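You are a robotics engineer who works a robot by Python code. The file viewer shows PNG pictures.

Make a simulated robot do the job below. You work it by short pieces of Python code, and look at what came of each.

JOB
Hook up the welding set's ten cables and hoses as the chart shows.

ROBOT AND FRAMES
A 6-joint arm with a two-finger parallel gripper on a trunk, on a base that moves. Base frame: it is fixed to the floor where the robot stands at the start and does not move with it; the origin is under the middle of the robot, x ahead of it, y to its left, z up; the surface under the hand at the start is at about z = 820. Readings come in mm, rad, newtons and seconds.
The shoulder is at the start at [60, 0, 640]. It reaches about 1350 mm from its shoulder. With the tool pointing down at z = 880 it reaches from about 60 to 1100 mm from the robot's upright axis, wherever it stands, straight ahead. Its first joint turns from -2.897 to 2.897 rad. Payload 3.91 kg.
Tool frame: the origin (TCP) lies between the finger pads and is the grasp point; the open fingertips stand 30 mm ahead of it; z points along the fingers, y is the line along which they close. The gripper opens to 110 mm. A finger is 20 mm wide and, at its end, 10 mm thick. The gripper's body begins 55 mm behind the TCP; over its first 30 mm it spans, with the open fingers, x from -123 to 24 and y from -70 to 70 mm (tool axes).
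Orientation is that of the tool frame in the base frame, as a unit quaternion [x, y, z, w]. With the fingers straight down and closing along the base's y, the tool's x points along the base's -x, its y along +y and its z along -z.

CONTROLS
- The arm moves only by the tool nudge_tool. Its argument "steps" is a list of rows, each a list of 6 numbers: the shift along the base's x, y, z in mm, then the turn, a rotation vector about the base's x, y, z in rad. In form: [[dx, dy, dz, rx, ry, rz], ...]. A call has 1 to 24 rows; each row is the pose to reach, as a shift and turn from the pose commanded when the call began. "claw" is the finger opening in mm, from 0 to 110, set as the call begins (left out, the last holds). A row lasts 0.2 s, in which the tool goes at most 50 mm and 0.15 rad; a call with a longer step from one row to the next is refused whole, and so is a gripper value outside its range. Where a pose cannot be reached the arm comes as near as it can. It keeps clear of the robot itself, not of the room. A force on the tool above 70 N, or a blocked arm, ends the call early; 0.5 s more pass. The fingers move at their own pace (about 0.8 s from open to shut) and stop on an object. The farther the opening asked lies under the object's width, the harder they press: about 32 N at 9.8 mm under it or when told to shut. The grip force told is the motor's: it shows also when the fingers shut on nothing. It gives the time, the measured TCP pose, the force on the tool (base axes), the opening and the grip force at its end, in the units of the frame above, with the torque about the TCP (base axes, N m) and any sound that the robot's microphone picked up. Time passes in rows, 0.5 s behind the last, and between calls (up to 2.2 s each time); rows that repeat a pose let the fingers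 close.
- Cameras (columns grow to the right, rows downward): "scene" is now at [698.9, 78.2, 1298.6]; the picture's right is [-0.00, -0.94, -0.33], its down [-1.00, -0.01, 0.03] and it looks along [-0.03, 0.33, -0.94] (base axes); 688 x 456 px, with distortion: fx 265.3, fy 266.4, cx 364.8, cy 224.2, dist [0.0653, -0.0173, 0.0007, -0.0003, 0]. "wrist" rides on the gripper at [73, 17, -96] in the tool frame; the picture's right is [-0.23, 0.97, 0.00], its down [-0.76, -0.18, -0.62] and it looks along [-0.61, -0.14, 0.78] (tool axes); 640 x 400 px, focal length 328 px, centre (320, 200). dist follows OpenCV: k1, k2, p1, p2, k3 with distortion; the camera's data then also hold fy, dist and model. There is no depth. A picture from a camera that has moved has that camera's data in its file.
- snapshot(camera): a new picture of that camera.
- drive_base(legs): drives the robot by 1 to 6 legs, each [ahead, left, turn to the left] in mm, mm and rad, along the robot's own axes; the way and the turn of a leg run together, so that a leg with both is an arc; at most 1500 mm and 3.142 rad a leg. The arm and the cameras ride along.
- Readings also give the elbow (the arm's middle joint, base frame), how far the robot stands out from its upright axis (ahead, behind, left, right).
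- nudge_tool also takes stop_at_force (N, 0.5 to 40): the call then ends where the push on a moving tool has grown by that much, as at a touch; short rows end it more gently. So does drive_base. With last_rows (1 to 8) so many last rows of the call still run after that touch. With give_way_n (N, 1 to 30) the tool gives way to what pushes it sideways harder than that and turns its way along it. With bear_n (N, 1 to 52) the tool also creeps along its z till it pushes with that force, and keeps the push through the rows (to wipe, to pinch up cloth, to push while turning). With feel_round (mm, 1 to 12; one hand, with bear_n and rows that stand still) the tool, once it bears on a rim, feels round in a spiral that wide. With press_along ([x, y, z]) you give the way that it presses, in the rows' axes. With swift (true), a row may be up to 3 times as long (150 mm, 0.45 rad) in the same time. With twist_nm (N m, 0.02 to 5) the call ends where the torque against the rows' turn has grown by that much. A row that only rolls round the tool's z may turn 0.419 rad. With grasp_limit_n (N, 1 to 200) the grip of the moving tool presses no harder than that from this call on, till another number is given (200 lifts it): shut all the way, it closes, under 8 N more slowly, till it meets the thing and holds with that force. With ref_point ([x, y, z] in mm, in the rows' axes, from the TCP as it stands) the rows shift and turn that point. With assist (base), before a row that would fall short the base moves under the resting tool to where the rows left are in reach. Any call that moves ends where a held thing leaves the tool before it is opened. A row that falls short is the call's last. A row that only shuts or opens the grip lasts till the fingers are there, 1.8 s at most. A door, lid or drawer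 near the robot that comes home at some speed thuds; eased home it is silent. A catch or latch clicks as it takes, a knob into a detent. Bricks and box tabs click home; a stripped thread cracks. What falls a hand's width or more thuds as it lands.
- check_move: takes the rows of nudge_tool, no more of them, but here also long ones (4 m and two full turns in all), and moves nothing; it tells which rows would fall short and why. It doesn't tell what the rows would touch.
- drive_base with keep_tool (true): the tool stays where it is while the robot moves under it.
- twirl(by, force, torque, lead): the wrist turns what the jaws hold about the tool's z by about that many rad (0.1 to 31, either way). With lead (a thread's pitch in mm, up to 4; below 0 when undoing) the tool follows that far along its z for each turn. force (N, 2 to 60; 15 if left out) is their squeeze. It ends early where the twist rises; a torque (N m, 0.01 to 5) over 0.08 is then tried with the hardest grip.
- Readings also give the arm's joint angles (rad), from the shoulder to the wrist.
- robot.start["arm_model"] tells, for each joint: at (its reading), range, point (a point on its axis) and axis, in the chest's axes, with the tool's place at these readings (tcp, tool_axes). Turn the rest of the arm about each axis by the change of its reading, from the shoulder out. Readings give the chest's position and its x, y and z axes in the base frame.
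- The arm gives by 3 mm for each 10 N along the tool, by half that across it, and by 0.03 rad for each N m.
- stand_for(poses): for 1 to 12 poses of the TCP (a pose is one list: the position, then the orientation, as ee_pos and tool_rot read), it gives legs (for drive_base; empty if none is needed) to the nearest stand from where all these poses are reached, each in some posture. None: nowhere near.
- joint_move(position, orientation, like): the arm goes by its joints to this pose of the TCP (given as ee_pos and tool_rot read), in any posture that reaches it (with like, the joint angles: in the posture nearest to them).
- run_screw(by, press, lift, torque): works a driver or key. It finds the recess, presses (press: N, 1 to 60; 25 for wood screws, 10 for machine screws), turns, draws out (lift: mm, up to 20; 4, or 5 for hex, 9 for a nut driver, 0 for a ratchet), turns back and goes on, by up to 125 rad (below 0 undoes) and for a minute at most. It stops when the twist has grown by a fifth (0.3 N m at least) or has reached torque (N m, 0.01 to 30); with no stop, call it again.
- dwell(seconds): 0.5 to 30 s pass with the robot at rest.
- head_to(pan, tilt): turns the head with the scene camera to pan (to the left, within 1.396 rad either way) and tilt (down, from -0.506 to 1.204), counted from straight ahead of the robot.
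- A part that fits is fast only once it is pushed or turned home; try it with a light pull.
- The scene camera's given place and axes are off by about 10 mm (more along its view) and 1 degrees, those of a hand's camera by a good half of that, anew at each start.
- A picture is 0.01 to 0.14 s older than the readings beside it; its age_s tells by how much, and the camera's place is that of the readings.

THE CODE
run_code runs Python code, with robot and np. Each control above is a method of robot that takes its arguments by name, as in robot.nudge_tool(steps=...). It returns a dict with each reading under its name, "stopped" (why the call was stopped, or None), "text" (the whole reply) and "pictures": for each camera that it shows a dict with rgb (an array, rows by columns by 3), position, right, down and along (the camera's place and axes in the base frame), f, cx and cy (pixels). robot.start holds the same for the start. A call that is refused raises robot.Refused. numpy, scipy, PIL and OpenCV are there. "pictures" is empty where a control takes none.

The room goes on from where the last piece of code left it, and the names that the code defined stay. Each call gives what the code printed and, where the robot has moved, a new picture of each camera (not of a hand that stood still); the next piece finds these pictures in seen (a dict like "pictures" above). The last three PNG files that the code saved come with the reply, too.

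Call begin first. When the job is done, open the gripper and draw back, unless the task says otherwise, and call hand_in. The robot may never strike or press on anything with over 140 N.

Request:
begin()

```text
The code runs in /workdir/runs/start0.
clock: 0.0
ee_pos: [591.7, 44.0, 1269.2]
tool_rot: [0.0, 1.0, 0.0, 0.0]
wrist_force: [0.2, -0.1, -0.8]
moment: [-0.04, 0.0, 0.01]
finger_gap: 110.1
gripper_force: 0.0
joint angles: [-0.08, -0.016, 0.0, 1.213, 0.0, 1.941, 0.08]
elbow: [96.7, 4.3, 1233.7]
robot x, y, heading: [0.8, -1.2, 0.0]
stands out: [716.0, 305.0, 305.0, 305.0]
chest position: [61.4, 1.3, 639.3]
chest axes: [[1.0, 0.0, -0.0028], [0.0, 1.0, -0.0001], [0.0028, 0.0001, 1.0]]
head pan, tilt: [0.339, 0.031]
at 0 s; pictures: scene, wrist
```

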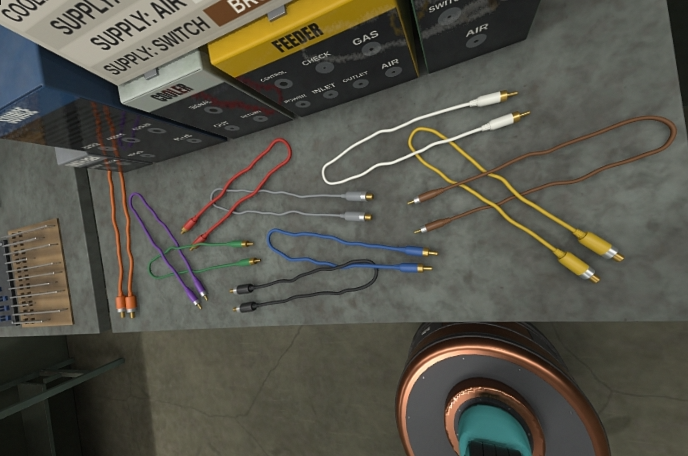

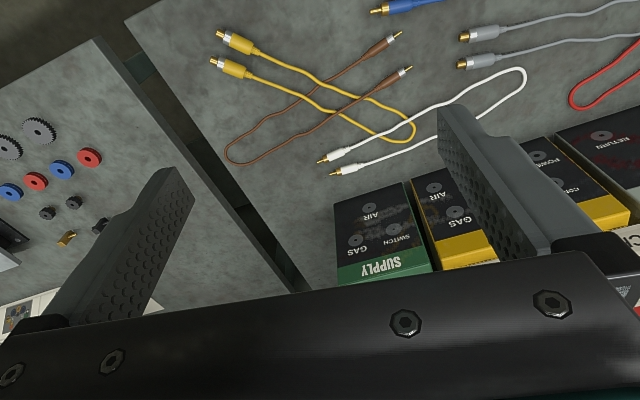

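```python
import numpy as np, cv2
from PIL import Image
s=robot.start
for k,v in s.items():
    if k!='pictures': print(k, v)
for c,p in s['pictures'].items():
    print(c,{k:v for k,v in p.items() if k!='rgb'})
    im=Image.fromarray(p['rgb']); im.resize((im.width*2,im.height*2),Image.LANCZOS).save(f'{c}_0.png')
print([m for m in dir(robot) if not m.startswith('_')])
```

```text
stopped None
text clock: 0.0
ee_pos: [591.7, 44.0, 1269.2]
tool_rot: [0.0, 1.0, 0.0, 0.0]
wrist_force: [0.2, -0.1, -0.8]
moment: [-0.04, 0.0, 0.01]
finger_gap: 110.1
gripper_force: 0.0
joint angles: [-0.08, -0.016, 0.0, 1.213, 0.0, 1.941, 0.08]
elbow: [96.7, 4.3, 1233.7]
robot x, y, heading: [0.8, -1.2, 0.0]
stands out: [716.0, 305.0, 305.0, 305.0]
chest position: [61.4, 1.3, 639.3]
chest axes: [[1.0, 0.0, -0.0028], [0.0, 1.0, -0.0001], [0.0028, 0.0001, 1.0]]
head pan, tilt: [0.339, 0.031]
clock 0.0
ee_pos [591.7, 44.0, 1269.2]
tool_rot [0.0, 1.0, 0.0, 0.0]
wrist_force [0.2, -0.1, -0.8]
moment [-0.04, 0.0, 0.01]
finger_gap 110.1
gripper_force 0.0
joint angles [-0.08, -0.016, 0.0, 1.213, 0.0, 1.941, 0.08]
elbow [96.7, 4.3, 1233.7]
robot x, y, heading [0.8, -1.2, 0.0]
stands out [716.0, 305.0, 305.0, 305.0]
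chest position [61.4, 1.3, 639.3]
chest axes [[1.0, 0.0, -0.0028], [0.0, 1.0, -0.0001], [0.0028, 0.0001, 1.0]]
head pan, tilt [0.339, 0.031]
arm_model {'at': [-0.08098, -0.01501, 0.0, 1.21318, -0.00017, 1.9415, 0.08081], 'range': [[-2.86234, 2.86234], [-1.46608, 2.05949], [0.0, 0.0], [0.03491, 2.56563], [-2.86234, 2.86234], [-2.00713, 2.00713], [-3.00197, 3.00197]], 'point': [[-1.4, -0.1, -149.3], [-1.8, -0.1, 0.7], [-4.9, -0.3, 178.5], [33.8, 2.8, 594.2], [179.3, 14.7, 701.4], [524.4, 42.7, 837.8], [524.7, 42.7, 767.8]], 'axis': [[0.0028, 0.0001, -1.0], [-0.0809, 0.9967, -0.0001], [0.0, 0.0, 0.0], [-0.0809, 0.9967, -0.0001], [0.9273, 0.0753, 0.3666], [-0.0808, 0.9967, -0.0003], [0.0046, 0.0001, -1.0]], 'slides': [False, False, False, False, False, False, False], 'tcp': [525.3, 42.7, 632.8], 'tool_axes': [[-1.0, 0.0, -0.0046], [0.0, 1.0, 0.0001], [0.0046, 0.0001, -1.0]]}
scene {'position': array([ 698.9,   78.2, 1298.6]), 'right': array([-3.000e-04, -9.432e-01, -3.322e-01]), 'down': array([-0.9995, -0.0107,  0.0312]), 'along': array([-0.033 ,  0.332 , -0.9427]), 'f': 265.3, 'cx': 364.8, 'cy': 224.2, 'fy': 266.4, 'dist': array([ 0.0653, -0.0173,  0.0007, -0.0003,  0.    ]), 'model': 'radial', 'age_s': 0.03}
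wrist {'position': array([ 519.2,   60.5, 1363.5]), 'right': array([ 2.272e-01,  9.739e-01, -7.000e-04]), 'down': array([ 0.7639, -0.1777,  0.6203]), 'along': array([ 0.604 , -0.1414, -0.7844]), 'f': 327.8, 'cx': 320.0, 'cy': 200.0, 'age_s': 0.027}
['Refused', 'start']
at 0 s; pictures: scene_0.png, wrist_0.png
```

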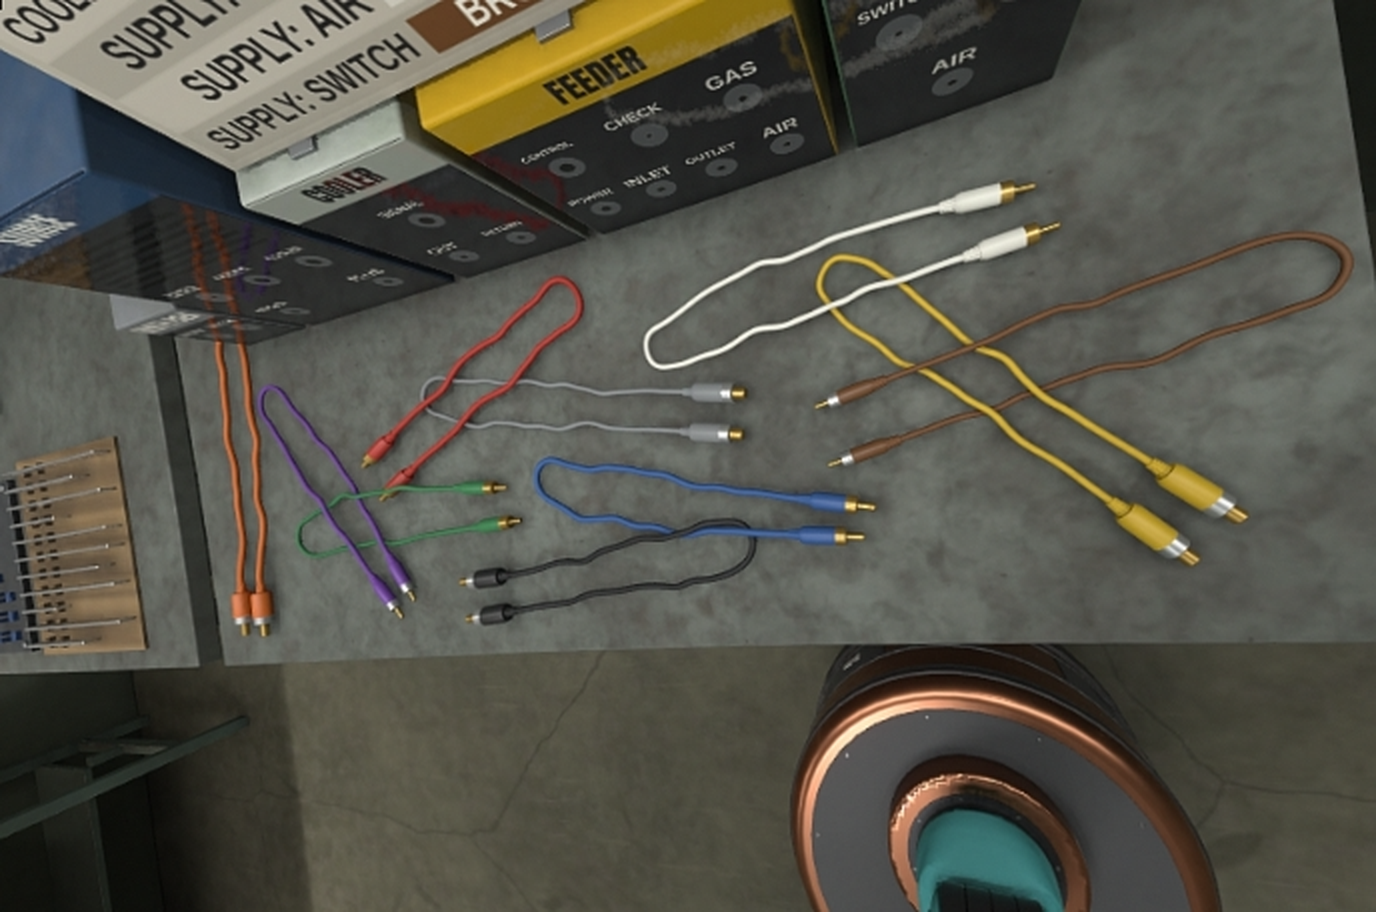

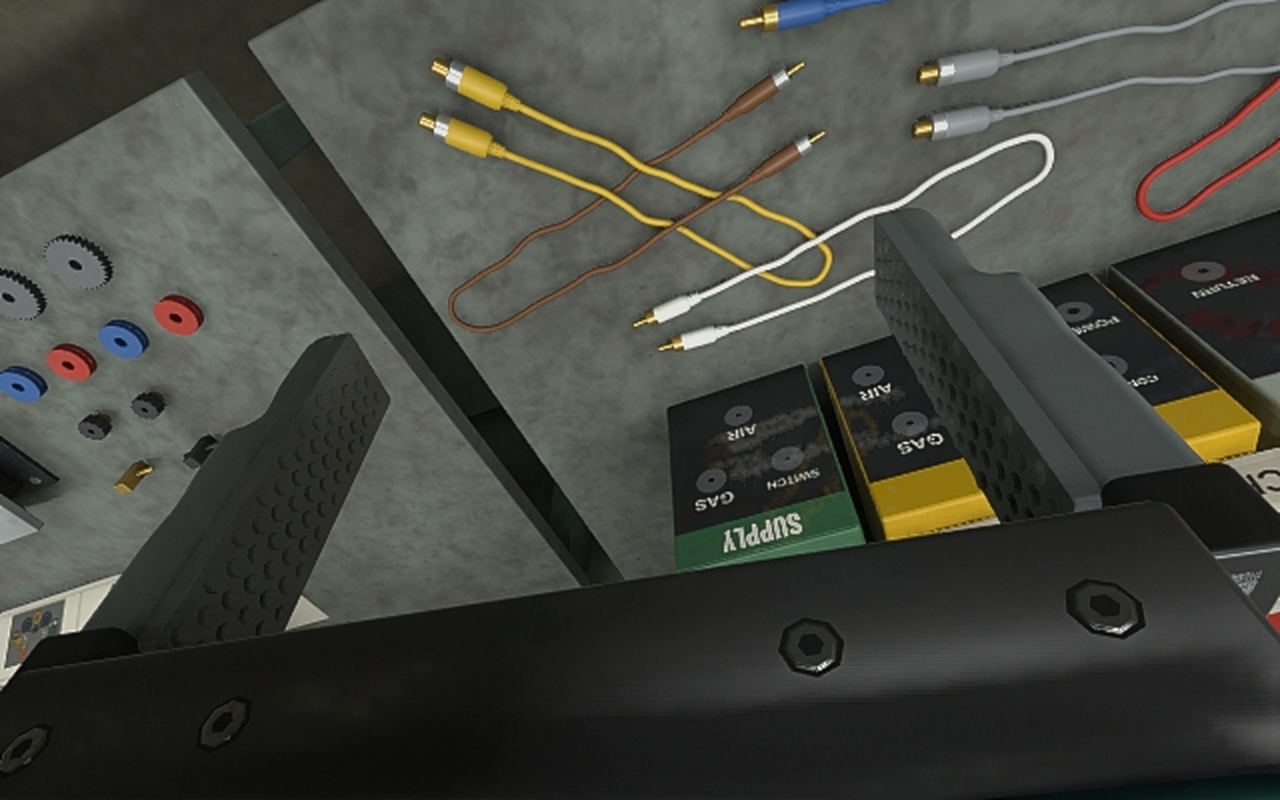

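```python
from scipy.spatial.transform import Rotation as Rot
np.set_printoptions(precision=3,suppress=True,linewidth=150)
def save(p,name,scale=2,crop=None):
    a=p['rgb'] if isinstance(p,dict) else p
    im=Image.fromarray(a)
    if crop: im=im.crop(crop)
    im.resize((int(im.width*scale),int(im.height*scale)),Image.LANCZOS).save(name)
r=robot.head_to(pan=0.0,tilt=-0.5)
print(r['text'])
for c,p in r['pictures'].items():
    print(c,{k:v for k,v in p.items() if k!='rgb'})
```

```text
clock: 1.4
ee_pos: [591.9, 44.1, 1269.1]
tool_rot: [0.0, 1.0, 0.0, 0.0]
wrist_force: [-0.4, -0.3, -0.9]
moment: [-0.01, 0.03, 0.02]
finger_gap: 110.1
gripper_force: 0.1
joint angles: [-0.082, -0.014, 0.0, 1.213, 0.0, 1.943, 0.08]
elbow: [95.8, 5.8, 1233.4]
robot x, y, heading: [0.8, -1.2, 0.0]
stands out: [756.0, 305.0, 305.0, 305.0]
chest position: [61.4, 1.3, 639.3]
chest axes: [[1.0, 0.0, -0.0028], [0.0, 1.0, -0.0001], [0.0028, 0.0001, 1.0]]
head pan, tilt: [0.0, -0.499]
at 1 s; pictures: scene, wrist
```

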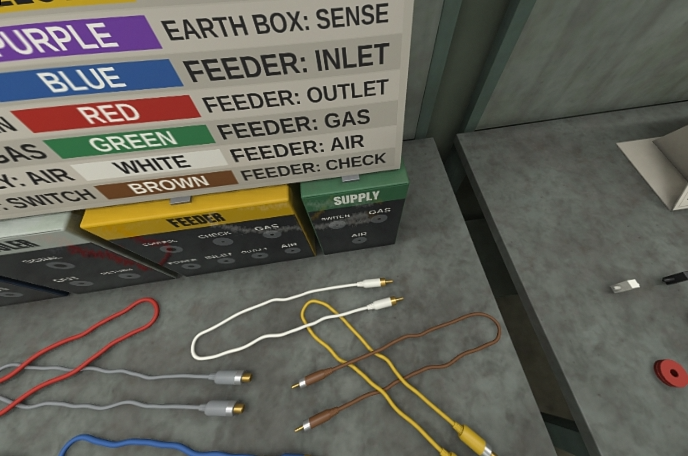

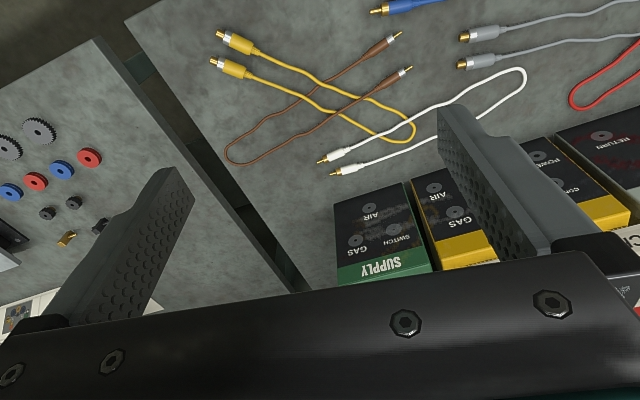

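```python
def pdata(p): return {k:v for k,v in p.items() if k!='rgb'}
print(pdata(seen['scene']))
r=robot.head_to(pan=0.0,tilt=1.2); print(r['stands out'], r['head pan, tilt'])
p=robot.snapshot(camera='scene'); print(p.keys()); print(pdata(p['pictures']['scene'])); save(p['pictures']['scene'],'a.png',1.5)
r=robot.head_to(pan=0.0,tilt=0.0); print(r['stands out'], r['head pan, tilt'])
p=robot.snapshot(camera='scene'); print(pdata(p['pictures']['scene'])); save(p['pictures']['scene'],'b.png',1.5)
r=robot.head_to(pan=0.6,tilt=-0.5); print(r['stands out'], r['head pan, tilt'])
p=robot.snapshot(camera='scene'); print(pdata(p['pictures']['scene'])); 
```

```text
{'position': array([ 749.9,   43.2, 1317.8]), 'right': array([ 0., -1.,  0.]), 'down': array([-0.879, -0.   , -0.476]), 'along': array([ 0.476, -0.   , -0.879]), 'f': 265.3, 'cx': 364.8, 'cy': 224.2, 'fy': 266.4, 'dist': array([ 0.065, -0.017,  0.001, -0.   ,  0.   ]), 'model': 'radial', 'age_s': 0.048}
[703.0, 305.0, 305.0, 305.0] [0.0, 0.513]
dict_keys(['stopped', 'text', 'taken', 'pictures'])
{'position': array([ 647.8,   43.2, 1294.5]), 'right': array([ 0., -1.,  0.]), 'down': array([-0.87 ,  0.   ,  0.493]), 'along': array([-0.493, -0.   , -0.87 ]), 'f': 265.3, 'cx': 364.8, 'cy': 224.2, 'fy': 266.4, 'dist': array([ 0.065, -0.017,  0.001, -0.   ,  0.   ]), 'model': 'radial', 'age_s': 0.029}
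[719.0, 305.0, 305.0, 305.0] [0.0, 0.0]
{'position': array([ 702.7,   43.2, 1293.1]), 'right': array([ 0., -1.,  0.]), 'down': array([-1.   , -0.   ,  0.002]), 'along': array([-0.002, -0.   , -1.   ]), 'f': 265.3, 'cx': 364.8, 'cy': 224.2, 'fy': 266.4, 'dist': array([ 0.065, -0.017,  0.001, -0.   ,  0.   ]), 'model': 'radial', 'age_s': 0.037}
[756.0, 305.0, 305.0, 305.0] [0.6, -0.501]
{'position': array([ 750.1,   88.6, 1332. ]), 'right': array([-0.001, -0.825, -0.565]), 'down': array([-0.878,  0.271, -0.394]), 'along': array([ 0.479,  0.496, -0.725]), 'f': 265.3, 'cx': 364.8, 'cy': 224.2, 'fy': 266.4, 'dist': array([ 0.065, -0.017,  0.001, -0.   ,  0.   ]), 'model': 'radial', 'age_s': 0.039}
at 6 s; pictures: scene, wrist, a.png, b.png
```

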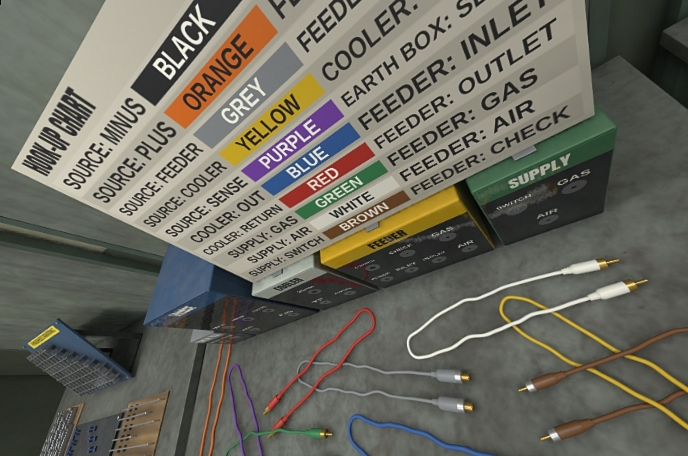

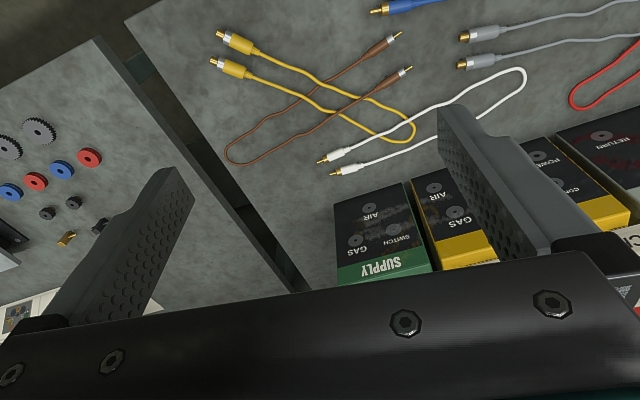

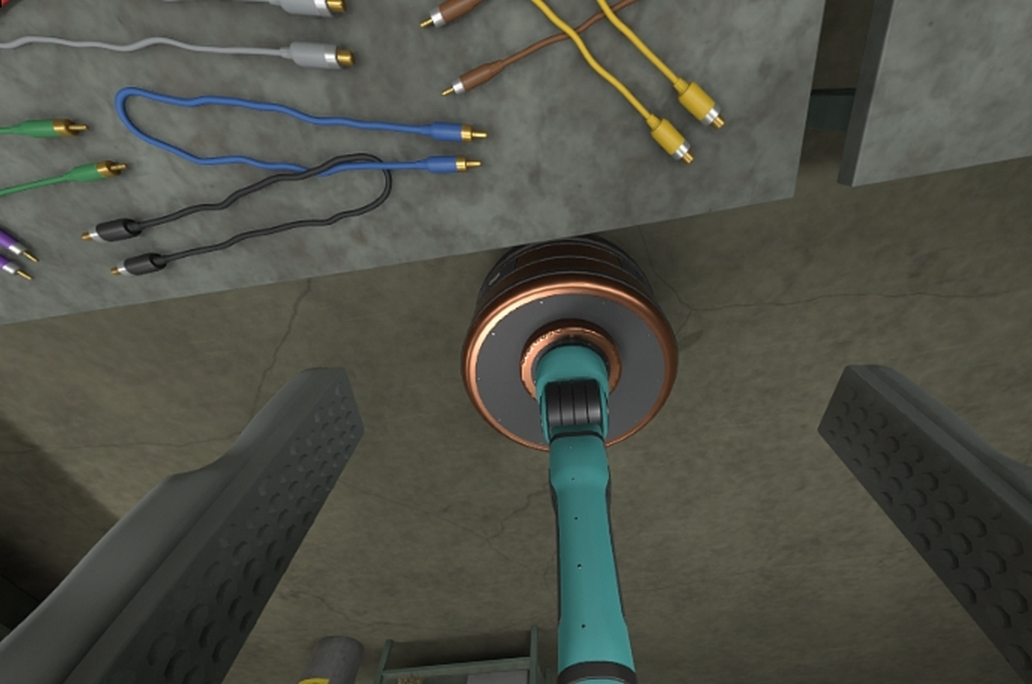

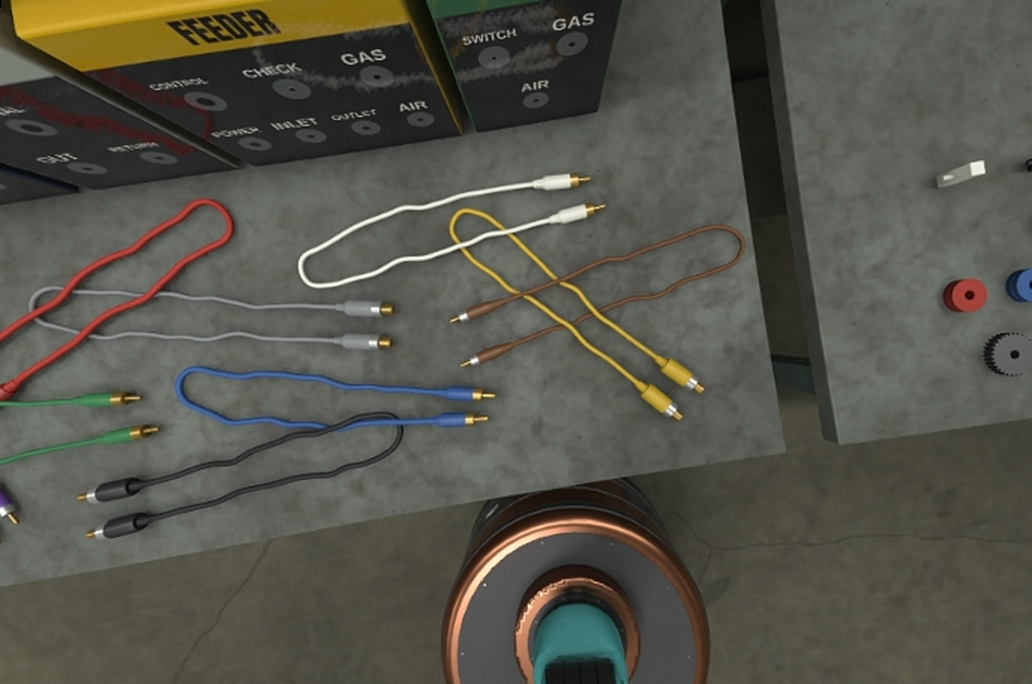

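```python
import pickle, os
ST={'r':r}
def upd(r):
    ST['r']=r; return r
def state():
    return upd(robot.nudge_tool(steps=[[0,0,0,0,0,0]]))
def pose(r=None):
    r=r or ST['r']
    return np.array(r['ee_pos'],float), Rot.from_quat(r['tool_rot'])
def brief(r=None):
    r=r or ST['r']
    print('pos',r['ee_pos'],'rot',r['tool_rot'],'F',r['wrist_force'],'M',r['moment'],'gap',r['finger_gap'],'gf',r['gripper_force'],'stop',r['stopped'],'q',r['joint angles'], {k:v for k,v in r.items() if 'sound' in k or 'heard' in k})
R0=Rot.from_quat([0,1,0,0])
def ori(yaw=0,pitch=0,roll=0):
    # deg; pitch>0: fingers lean toward heading 'yaw'; roll about tool z
    return Rot.from_euler('z',yaw,degrees=True)*Rot.from_euler('y',-pitch,degrees=True)*R0*Rot.from_euler('z',roll,degrees=True)
def rows_to(p,R,step=35,astep=0.12,p0=None,Rc=None):
    if p0 is None: p0,Rc=pose()
    d=np.array(p,float)-p0; rv=(R*Rc.inv()).as_rotvec()
    n=max(1,int(np.ceil(max(np.linalg.norm(d)/step,np.linalg.norm(rv)/astep))))
    return [list(d*i/n)+list(rv*i/n) for i in range(1,n+1)]
def goto(p=None,R=None,step=35,astep=0.12,**kw):
    while True:
        p0,Rc=pose()
        if p is None: p=p0
        if R is None: R=Rc
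        rows=rows_to(p,R,step,astep)
        last=len(rows)<=23
        rr=rows+[rows[-1]] if last else rows[:24]
        r=upd(robot.nudge_tool(steps=[[float(x) for x in a] for a in rr],**kw))
        if r['stopped']: print('STOPPED',r['stopped']); return r
        if last: return r
def chk(p,R):
    p0,Rc=pose()
    rows=rows_to(p,R,1e9,1e9)
    print(robot.check_move(steps=[[float(x) for x in a] for a in rows])['text'])
def snap(c='scene'):
    return robot.snapshot(camera=c)['pictures'][c]
PICS={}
def KD(p):
    K=np.array([[p['f'],0,p['cx']],[0,p.get('fy',p['f']),p['cy']],[0,0,1.]])
    return K,np.array(p.get('dist',np.zeros(5)),float)
def Rcam(p): return np.array([p['right'],p['down'],p['along']],float).T
def ray(p,u,v):
    K,D=KD(p)
    x=cv2.undistortPointsIter(np.array([[[u,v]]],float),K,D,None,None,(cv2.TERM_CRITERIA_COUNT|cv2.TERM_CRITERIA_EPS,50,1e-9))[0,0]
    d=Rcam(p)@np.array([x[0],x[1],1.]); return np.array(p['position'],float),d/np.linalg.norm(d)
def proj(p,X):
    K,D=KD(p); X=np.atleast_2d(X).astype(float)
    Xc=(X-p['position'])@Rcam(p)
    x=Xc[:,0]/Xc[:,2]; y=Xc[:,1]/Xc[:,2]; r2=x*x+y*y
    k=1+D[0]*r2+D[1]*r2**2+D[4]*r2**3
    xd=x*k+2*D[2]*x*y+D[3]*(r2+2*x*x); yd=y*k+D[2]*(r2+2*y*y)+2*D[3]*x*y
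    return np.c_[K[0,0]*xd+K[0,2],K[1,1]*yd+K[1,2]]
def onz(p,u,v,z=820):
    o,d=ray(p,u,v); return o+d*(z-o[2])/d[2]
upd(robot.head_to(pan=0,tilt=0))
chk([400,150,1250],ori(8,50))
r=goto([400,150,1250],ori(8,50)); brief()
print(r['text'])
```

```text
every row is in reach
pos [397.2, 149.6, 1247.3] rot [-0.065, 0.905, 0.03, 0.42] F [0.1, 0.2, 1.0] M [0.02, -0.01, -0.01] gap 110.1 gf 0.2 stop None q [-0.614, -0.571, 0.0, 1.819, -0.396, 1.115, 0.499] {}
clock: 9.9
ee_pos: [397.2, 149.6, 1247.3]
tool_rot: [-0.065, 0.905, 0.03, 0.42]
wrist_force: [0.1, 0.2, 1.0]
moment: [0.02, -0.01, -0.01]
finger_gap: 110.1
gripper_force: 0.2
joint angles: [-0.614, -0.571, 0.0, 1.819, -0.396, 1.115, 0.499]
elbow: [-168.5, -162.6, 1165.1]
joints allow a turn about the tool's z of: [2.443, -3.491]
robot x, y, heading: [0.8, -1.2, 0.0]
stands out: [448.0, 305.0, 305.0, 305.0]
chest position: [59.7, -0.7, 638.4]
chest axes: [[1.0, 0.0001, -0.0004], [-0.0001, 1.0, 0.0005], [0.0004, -0.0005, 1.0]]
head pan, tilt: [0.0, 0.002]
at 10 s; pictures: scene, wrist
```

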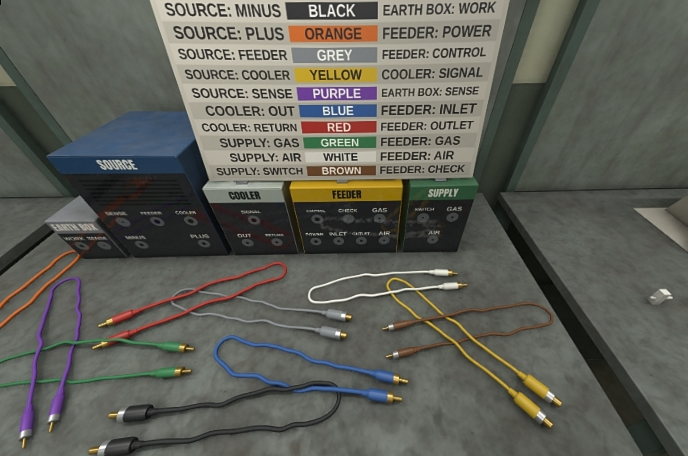

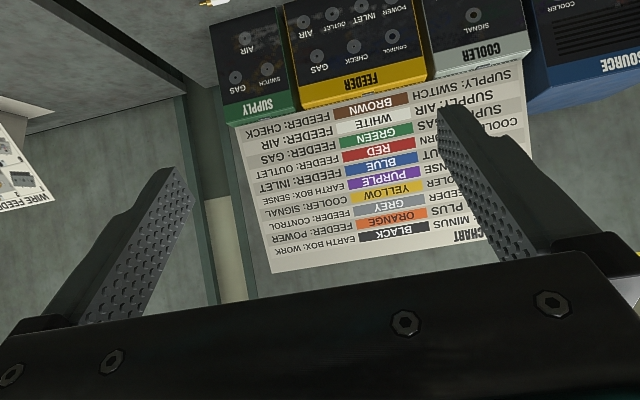

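```python
PICS['ov1']=seen['scene']; PICS['ov1w']=seen['wrist']; PICS['s0']=robot.start['pictures']['scene']; PICS['w0']=robot.start['pictures']['wrist']
save(seen['scene'],'a.png',3,(30,150,490,290))
upd(robot.head_to(pan=0.15,tilt=-0.3))
p=snap(); PICS['ov2']=p; save(p,'b.png',2)
```

```text
at 11 s; pictures: scene, wrist, a.png, b.png
```

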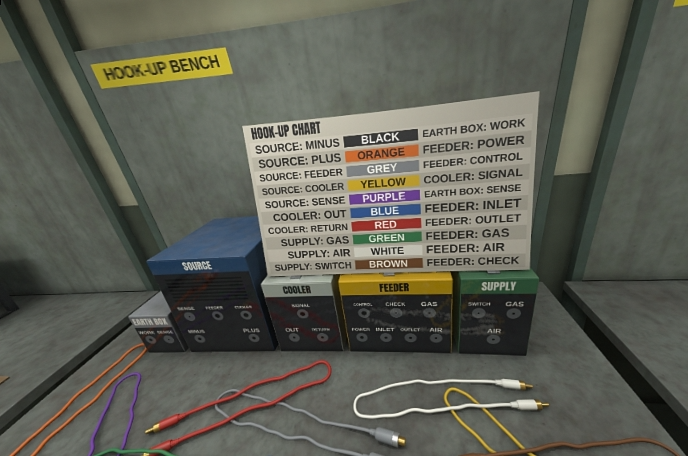

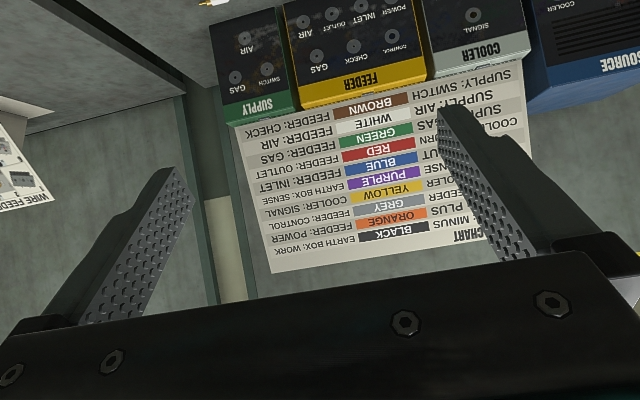

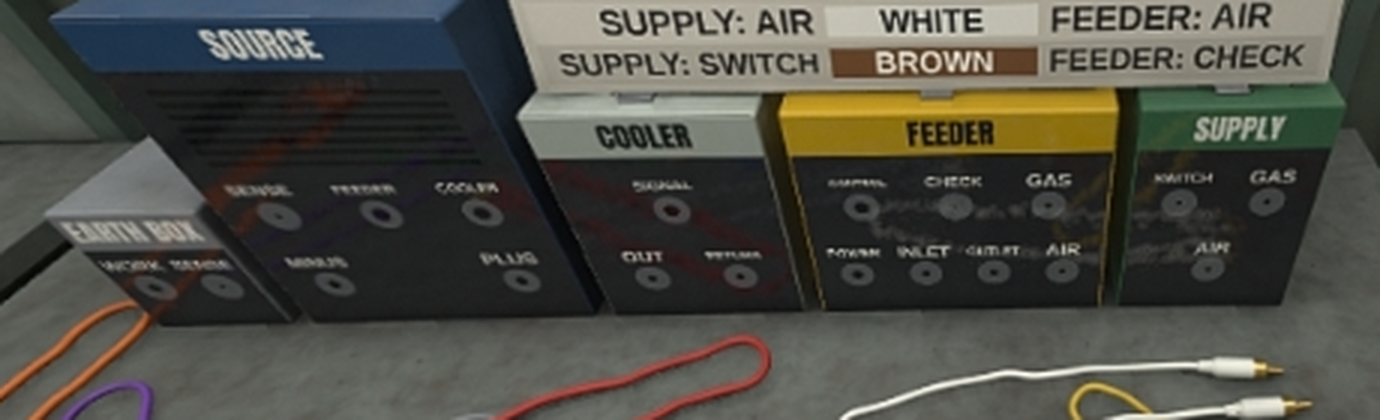

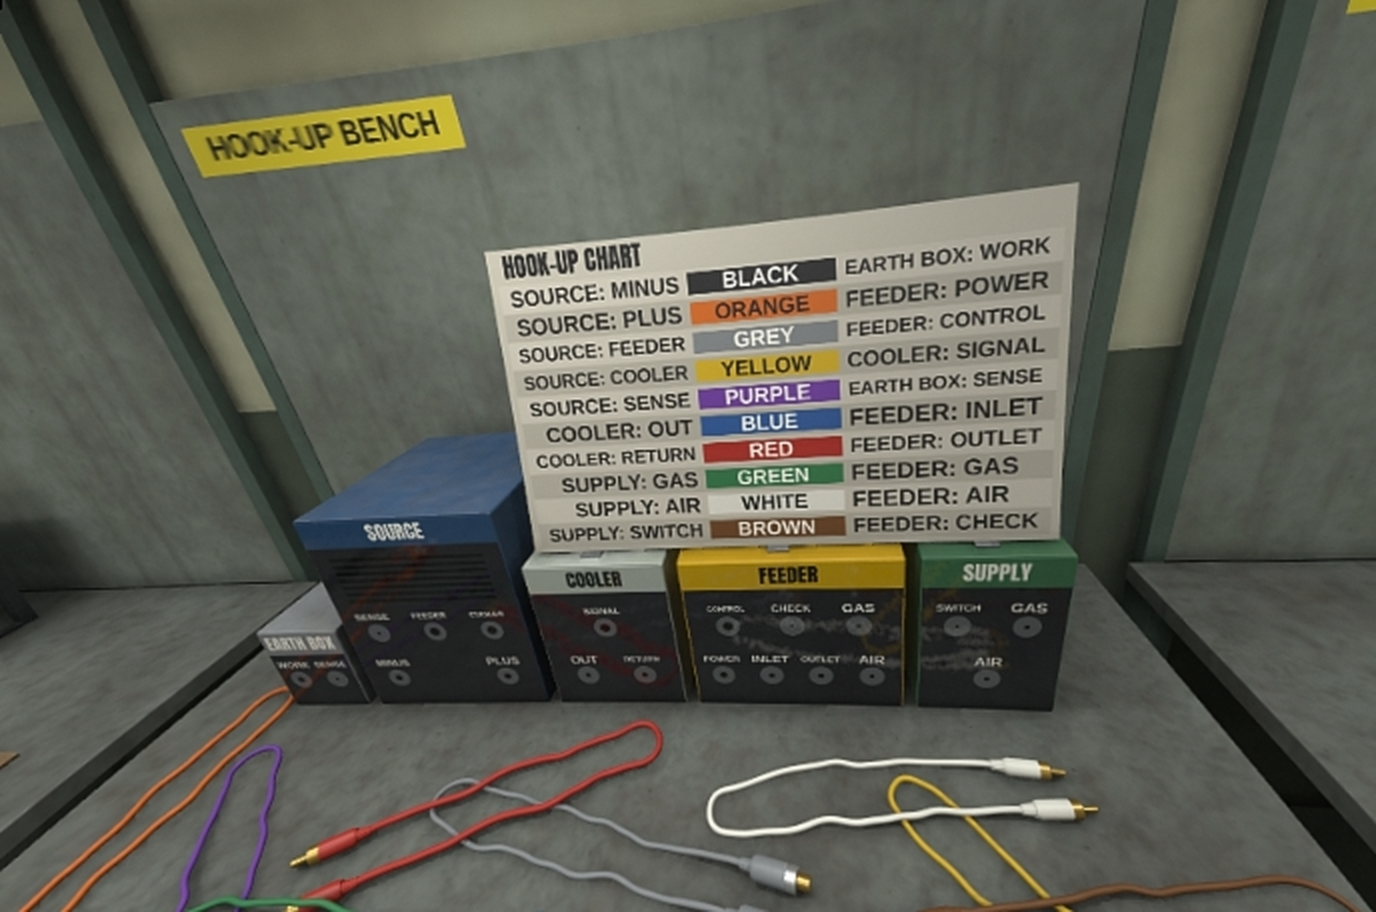

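```python
def tri(obs):
    A=np.zeros((3,3)); b=np.zeros(3)
    for p,u,v in obs:
        o,d=ray(p,u,v); M=np.eye(3)-np.outer(d,d); A+=M; b+=M@o
    X=np.linalg.solve(A,b)
    return X,[float(np.linalg.norm(proj(p,X)[0]-[u,v])) for p,u,v in obs]
o1=PICS['ov1']; s0=PICS['s0']; o2=PICS['ov2']
for n,(u,v) in dict(supR=(458,251),supL=(403,252),feedR=(397,252),feedL=(304,253),coolR=(298,253),srcL=(131,256),earthL=(84,258)).items(): print(n,onz(o1,u,v))
for n,(u,v) in dict(edgeL=(112,333),edgeM=(400,322),edgeR=(687,320)).items(): print(n,onz(s0,u,v))
print('supAIR',tri([(o1,30+1208/3,150+269/3),(s0,476,41)]))
print('feedGAS',tri([(o1,30+1048/3,150+205/3),(s0,371,48.5)]))
print('feedAIR',tri([(o1,30+1061/3,150+271/3),(s0,393,72)]))
print('feedPOW',tri([(o1,30+856/3,150+274/3),(s0,302,104)]))
print('coolSIG',tri([(o1,30+672/3,150+210/3),(s0,212.5,110)]))
print('srcPLUS',tri([(o1,30+521/3,150+280/3),(s0,195,141)]))
```

```text
supR [990.378 -20.745 820.   ]
supL [964.395 127.273 820.   ]
feedR [961.998 143.497 820.   ]
feedL [922.16  394.095 820.   ]
coolR [919.909 410.166 820.   ]
srcL [851.544 833.977 820.   ]
earthL [829.966 943.177 820.   ]
edgeL [378.081 980.161 820.   ]
edgeM [504.368 178.404 820.   ]
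edgeR [ 563.307 -196.819  820.   ]
supAIR (array([919.809,  64.192, 916.347]), [0.635362867000339, 1.1416364034160147])
feedGAS (array([905.721, 188.328, 974.59 ]), [1.9498364564567074, 3.6015502503814227])
feedAIR (array([908.64 , 176.089, 906.951]), [1.594076581464516, 2.594433171232696])
feedPOW (array([891.136, 339.972, 895.165]), [2.3421334786128982, 3.597706572840637])
coolSIG (array([872.797, 468.227, 959.638]), [3.2292962013017594, 5.426673270418127])
srcPLUS (array([854.945, 605.829, 883.34 ]), [3.835329014670417, 5.431079677402374])
at 11 s; pictures: none, as the robot has not moved
```

```python
upd(robot.head_to(pan=0,tilt=0))
P=[520,430,1220]
for y in (0,45,90):
    for ro in (90,-90):
        print(y,ro,end=' '); chk(P,ori(y,90,ro))
```

```text
0 90 would fall short: row 1 (row 1: joint 6 at its end (1 is at the shoulder); short by 32.0 mm and 0.192 rad; another posture of the arm reaches the last pose; with assist the robot looks for a place from which the rows are in reach)
0 -90 every row is in reach
45 90 would fall short: row 1 (row 1: the arm can't take that pose from this posture; short by 15.0 mm and 0.087 rad; another posture of the arm reaches the last pose; with assist the robot looks for a place from which the rows are in reach)
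45 -90 would fall short: row 1 (row 1: joint 4 at its end (1 is at the shoulder); short by 15.0 mm and 0.105 rad; another posture of the arm reaches the last pose; with assist the robot looks for a place from which the rows are in reach)
90 90 every row is in reach
90 -90 would fall short: row 1 (row 1: joint 6 at its end (1 is at the shoulder); short by 53.0 mm and 0.401 rad; another posture of the arm reaches the last pose; with assist the robot looks for a place from which the rows are in reach)
at 12 s; pictures: scene, wrist
```

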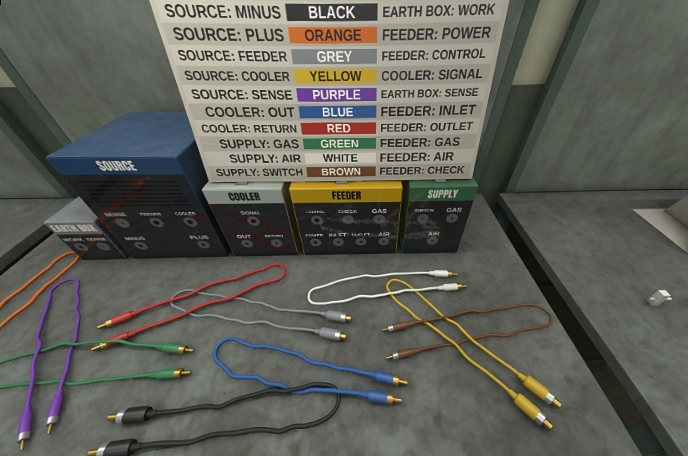

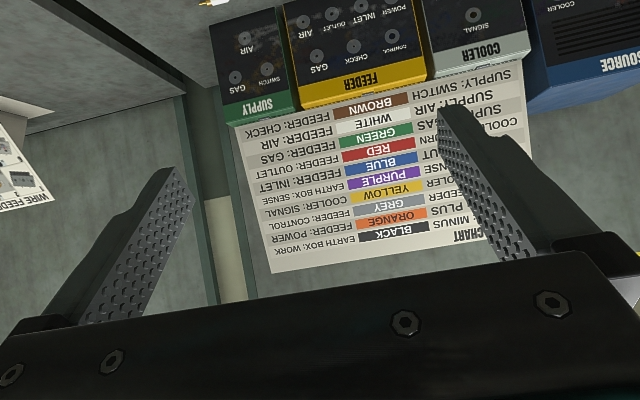

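```python
AM=robot.start['arm_model']
JI=[0,1,3,4,5,6]
QLO=np.array([AM['range'][i][0] for i in JI]); QHI=np.array([AM['range'][i][1] for i in JI])
def chest(r=None):
    r=r or ST['r']
    return np.array(r['chest position'],float), np.array(r['chest axes'],float).T
def fk(q,ch=None,pts=False):
    R=np.eye(3); t=np.zeros(3); P=[];A=[]
    for k,i in enumerate(JI):
        a=np.array(AM['axis'][i]); a=a/np.linalg.norm(a); p=np.array(AM['point'][i])
        P.append(R@p+t); A.append(R@a)
        Rj=Rot.from_rotvec(a*(q[k]-AM['at'][i])).as_matrix()
        t=R@(p-Rj@p)+t; R=R@Rj
    c,C=ch or chest()
    x=C@(R@np.array(AM['tcp'])+t)+c; Rt=C@R@np.array(AM['tool_axes']).T
    if pts: return x,Rt,[C@p+c for p in P],[C@a for a in A]
    return x,Rt
def curq(r=None): return np.array((r or ST['r'])['joint angles'])[JI]
def ik(p,R,q0=None,ch=None,it=60):
    q=np.array(curq() if q0 is None else q0,float); Rm=R.as_matrix()
    for _ in range(it):
        x,Rt,P,A=fk(q,ch,True)
        e=np.r_[(np.array(p)-x)/300,Rot.from_matrix(Rm@Rt.T).as_rotvec()]
        if np.linalg.norm(e)<1e-4: break
        J=np.array([np.r_[np.cross(A[k],x-P[k])/300,A[k]] for k in range(6)]).T
        dq=J.T@np.linalg.solve(J@J.T+1e-4*np.eye(6),e); n=np.abs(dq).max()
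        q+=dq*min(1,0.3/n)
    return q,np.linalg.norm(e)
state()
x,Rt=fk(curq()); print(x,ST['r']['ee_pos'],(Rot.from_matrix(Rt)*pose()[1].inv()).as_rotvec())
P=[560,250,1130]
HC=[(0,0),(0,0.5),(1.39,-0.5),(1.39,0),(1.39,0.5),(1.39,1.2),(-1.39,0),(-1.39,1.2)]
for pit in (0,20,30,40,50,60):
    r=goto(P,ori(0,pit,0),claw=20)
    out=[]
    for pa,ti in HC:
        r=upd(robot.head_to(pan=pa,tilt=ti))
        out.append((r['head pan, tilt'],round(r['stands out'][0]+r['robot x, y, heading'][0]-r['ee_pos'][0])))
    print(pit,out)
upd(robot.head_to(pan=0,tilt=0)); brief()
```

```text
[ 393.046  150.152 1249.918] [397.5, 150.1, 1247.7] [ 0.001 -0.003  0.002]
0 [([-0.002, -0.002], 128), ([-0.002, 0.499], 112), ([1.389, -0.497], 163), ([1.389, 0.0], 127), ([1.389, 0.497], 112), ([1.389, 0.85], 98), ([-1.388, 0.002], 127), ([-1.388, 0.846], 98)]
20 [([-0.002, 0.002], 106), ([0.0, 0.497], 74), ([1.391, -0.497], 125), ([1.391, 0.0], 94), ([1.391, 0.497], 76), ([1.391, 0.85], 63), ([-1.389, 0.0], 93), ([-1.389, 0.848], 62)]
30 [([-0.002, 0.002], 89), ([0.0, 0.497], 53), ([1.391, -0.499], 98), ([1.391, -0.002], 71), ([1.391, 0.501], 51), ([1.391, 0.85], 40), ([-1.389, 0.0], 69), ([-1.389, 0.848], 39)]
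40 [([-0.002, 0.002], 70), ([0.0, 0.499], 40), ([1.388, -0.499], 70), ([1.388, 0.0], 46), ([1.388, 0.497], 28), ([1.388, 0.848], 28), ([-1.389, 0.0], 45), ([-1.389, 0.848], 28)]
50 [([-0.002, 0.002], 49), ([-0.002, 0.499], 30), ([1.388, -0.497], 40), ([1.389, 0.0], 30), ([1.389, 0.499], 30), ([1.389, 0.85], 30), ([-1.388, 0.0], 30), ([-1.388, 0.85], 30)]
60 [([-0.002, 0.002], 32), ([-0.002, 0.499], 32), ([1.389, -0.497], 32), ([1.389, 0.0], 32), ([1.389, 0.499], 32), ([1.389, 0.846], 32), ([-1.389, 0.0], 32), ([-1.389, 0.848], 32)]
pos [560.1, 250.0, 1131.0] rot [-0.001, 0.865, 0.003, 0.501] F [0.1, -0.2, 0.1] M [-0.02, 0.03, 0.01] gap 19.6 gf 0.0 stop None q [-0.66, -0.321, 0.0, 1.948, -0.855, 0.775, 1.056] {}
at 106 s; pictures: scene, wrist
```

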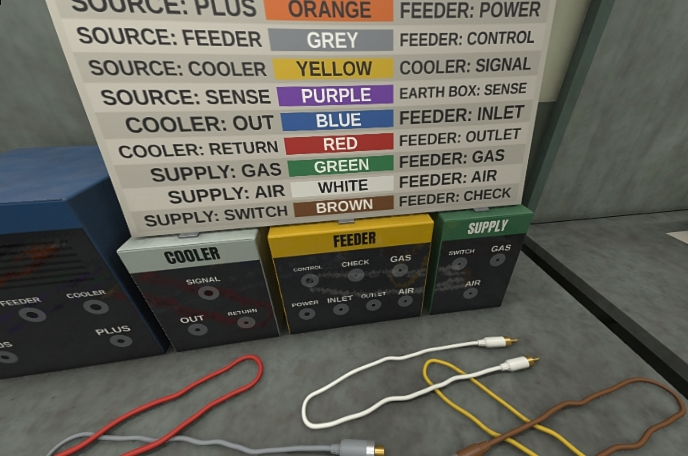

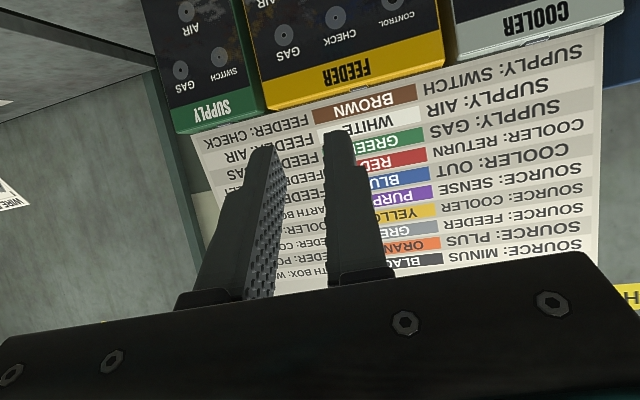

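```python
PICS['ov3']=seen['scene']; PICS['ov3w']=seen['wrist']
P=[520,330,1150]
goto(P,ori(0,20,0))
for ro in (-60,-120,-180,60,120,180): print(ro,ik(P,ori(0,20,ro)))
```

```text
-60 (array([-0.699, -0.124,  1.58 , -0.223,  1.417, -0.344]), np.float64(9.564524409321054e-05))
-120 (array([-0.699, -0.124,  1.58 , -0.223,  1.418, -1.391]), np.float64(4.365818738752061e-08))
-180 (array([-0.699, -0.124,  1.58 , -0.223,  1.417, -2.438]), np.float64(4.883339213841011e-05))
60 (array([-0.699, -0.124,  1.58 , -0.223,  1.418,  1.75 ]), np.float64(8.75765557214786e-05))
120 (array([-0.699, -0.124,  1.58 , -0.223,  1.418,  2.797]), np.float64(4.830423797049212e-08))
180 (array([-0.699, -0.124,  1.58 , -0.223,  1.417, -2.438]), np.float64(4.883339213844884e-05))
at 108 s; pictures: scene, wrist
```

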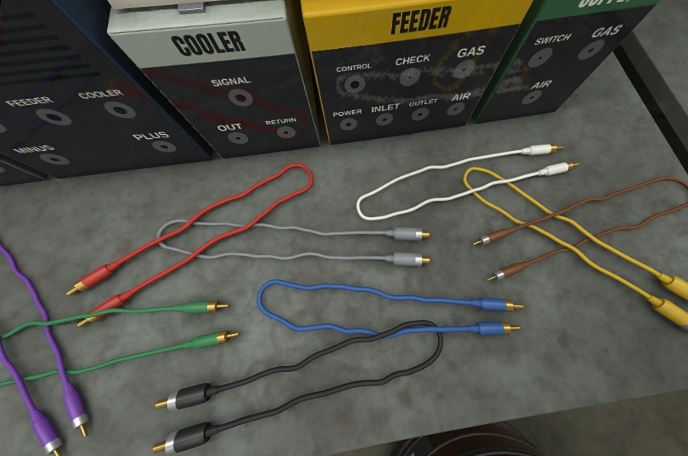

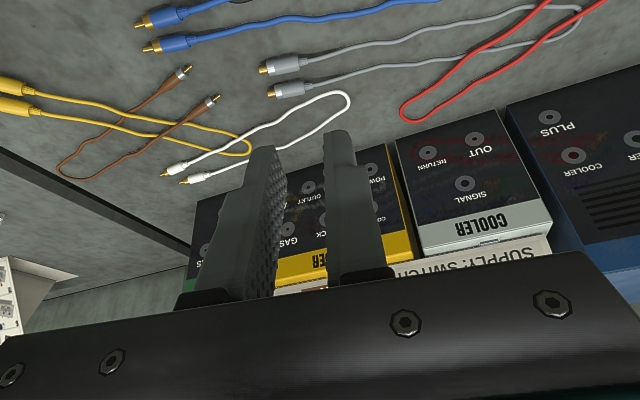

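```python
PICS['ov4']=seen['scene']; PICS['ov4w']=seen['wrist']
goto(P,ori(0,20,-90)); goto(P,ori(0,20,-180))
for pit in (0,10,20,25,30,35,40,45,50,55,60):
    r=goto(P,ori(0,pit,-180))
    z=pose()[1].apply([0,0,1])
    print(pit,round(np.degrees(np.arcsin(z[0])),1),round(r['stands out'][0]+r['robot x, y, heading'][0]-r['ee_pos'][0]))
goto(P,ori(0,20,-180)); goto(P,ori(0,20,-90)); goto(P,ori(0,20,0))
brief()
```

```text
0 0.3 101
10 9.9 80
20 20.1 55
25 25.0 44
30 30.1 31
35 34.5 26
40 40.2 27
45 44.9 29
50 50.3 31
55 54.9 32
60 59.9 33
pos [520.8, 330.7, 1151.8] rot [-0.001, 0.985, -0.004, 0.172] F [0.6, 0.2, -0.5] M [0.0, -0.04, 0.0] gap 19.6 gf 0.0 stop None q [-0.707, -0.126, 0.0, 1.574, -0.23, 1.431, 0.707] {}
at 133 s; pictures: scene, wrist
```

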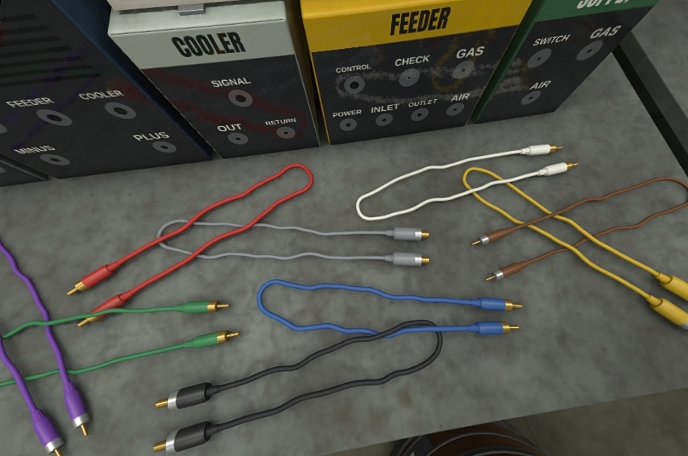

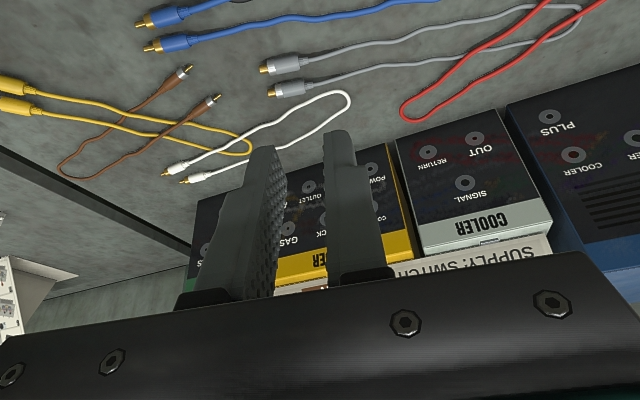

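```python
goto([420,60,1230],ori(0,30,0),claw=110)
r=upd(robot.drive_base(legs=[[0,334,0],[0,0,0.157]])); print(r['text'])
```

```text
clock: 138.5
ee_pos: [399.5, 472.3, 1230.7]
tool_rot: [-0.084, 0.962, 0.023, 0.258]
wrist_force: [-0.2, 0.5, -0.8]
moment: [-0.01, 0.01, 0.02]
finger_gap: 109.8
gripper_force: 0.1
joint angles: [-0.243, -0.492, 0.0, 1.726, -0.12, 1.395, 0.23]
elbow: [-160.7, 254.1, 1181.6]
robot x, y, heading: [-3.5, 337.6, 0.164]
stands out: [506.0, 305.0, 305.0, 305.0]
chest position: [57.7, 348.8, 639.5]
chest axes: [[0.9856, 0.1693, -0.0006], [-0.1693, 0.9856, 0.0001], [0.0006, 0.0, 1.0]]
head pan, tilt: [0.0, 0.002]
at 139 s; pictures: scene, wrist
```

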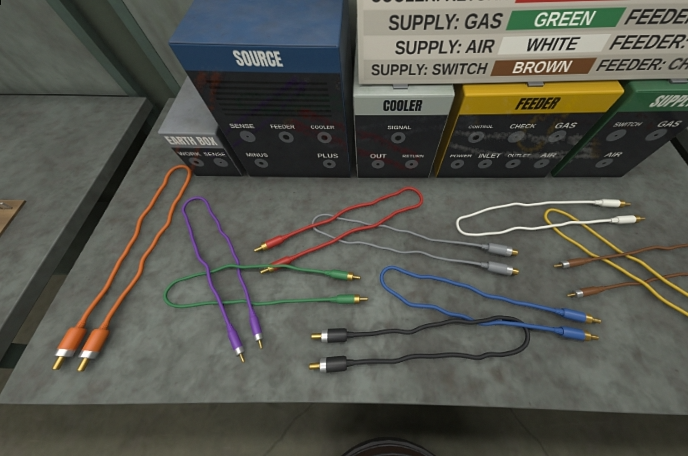

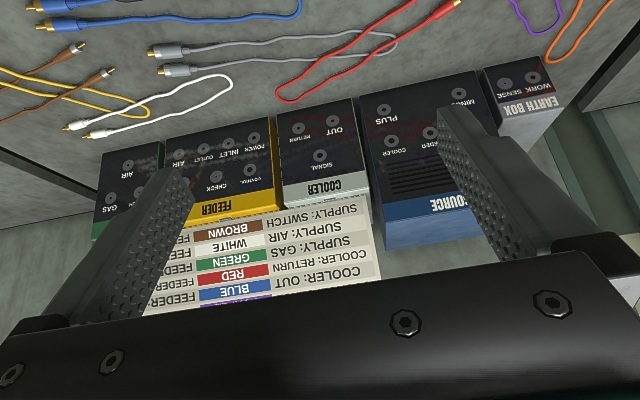

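```python
H=9.3
def B(u,v,z): 
    c,s=np.cos(np.radians(H)),np.sin(np.radians(H)); return np.array([c*u-s*v,s*u+c*v,z],float)
def UB(X):
    X=np.asarray(X,float); c,s=np.cos(np.radians(H)),np.sin(np.radians(H)); return np.stack([c*X[...,0]+s*X[...,1],-s*X[...,0]+c*X[...,1],X[...,2]],-1)
def oriB(yaw=0,pitch=0,roll=0): return ori(yaw+H,pitch,roll)
CAL=[]
def grab(tag=''):
    r=state()
    out={}
    for c in ('scene','wrist'):
        p=dict(r['pictures'][c]) if c in r['pictures'] else dict(snap(c))
        p['cam']=c; p['tcp']=np.array(r['ee_pos']); p['quat']=np.array(r['tool_rot']); p['head']=r['head pan, tilt']; p['tag']=tag; p['gap']=r['finger_gap']
        out[c]=p
    return out
CAL.append(grab('far'))
goto(B(700,700,1050),oriB(0,45))
for v in (720,570,420,270,120,-30):
    goto(B(740,v,960),oriB(0,45))
    CAL.append(grab(f'v{v}'))
def sheet(ps,name,cols=2,scale=1):
    ims=[p['rgb'] if isinstance(p,dict) else p for p in ps]; h=max(i.shape[0] for i in ims); w=max(i.shape[1] for i in ims)
    rows=(len(ims)+cols-1)//cols; S=np.zeros((rows*h,cols*w,3),np.uint8)
    for k,i in enumerate(ims): S[k//cols*h:k//cols*h+i.shape[0],k%cols*w:k%cols*w+i.shape[1]]=i
    save(S,name,scale)
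sheet([c['scene'] for c in CAL[1:]],'a.png'); sheet([c['wrist'] for c in CAL[1:]],'b.png'); brief()
```

```text
pos [735.1, 88.3, 956.7] rot [-0.075, 0.919, 0.031, 0.385] F [0.4, 0.5, -0.1] M [0.02, -0.01, -0.02] gap 109.8 gf 0.0 stop None q [0.66, 0.035, 0.0, 1.855, 0.726, 0.709, -1.084] {}
at 154 s; pictures: scene, wrist, a.png, b.png
```

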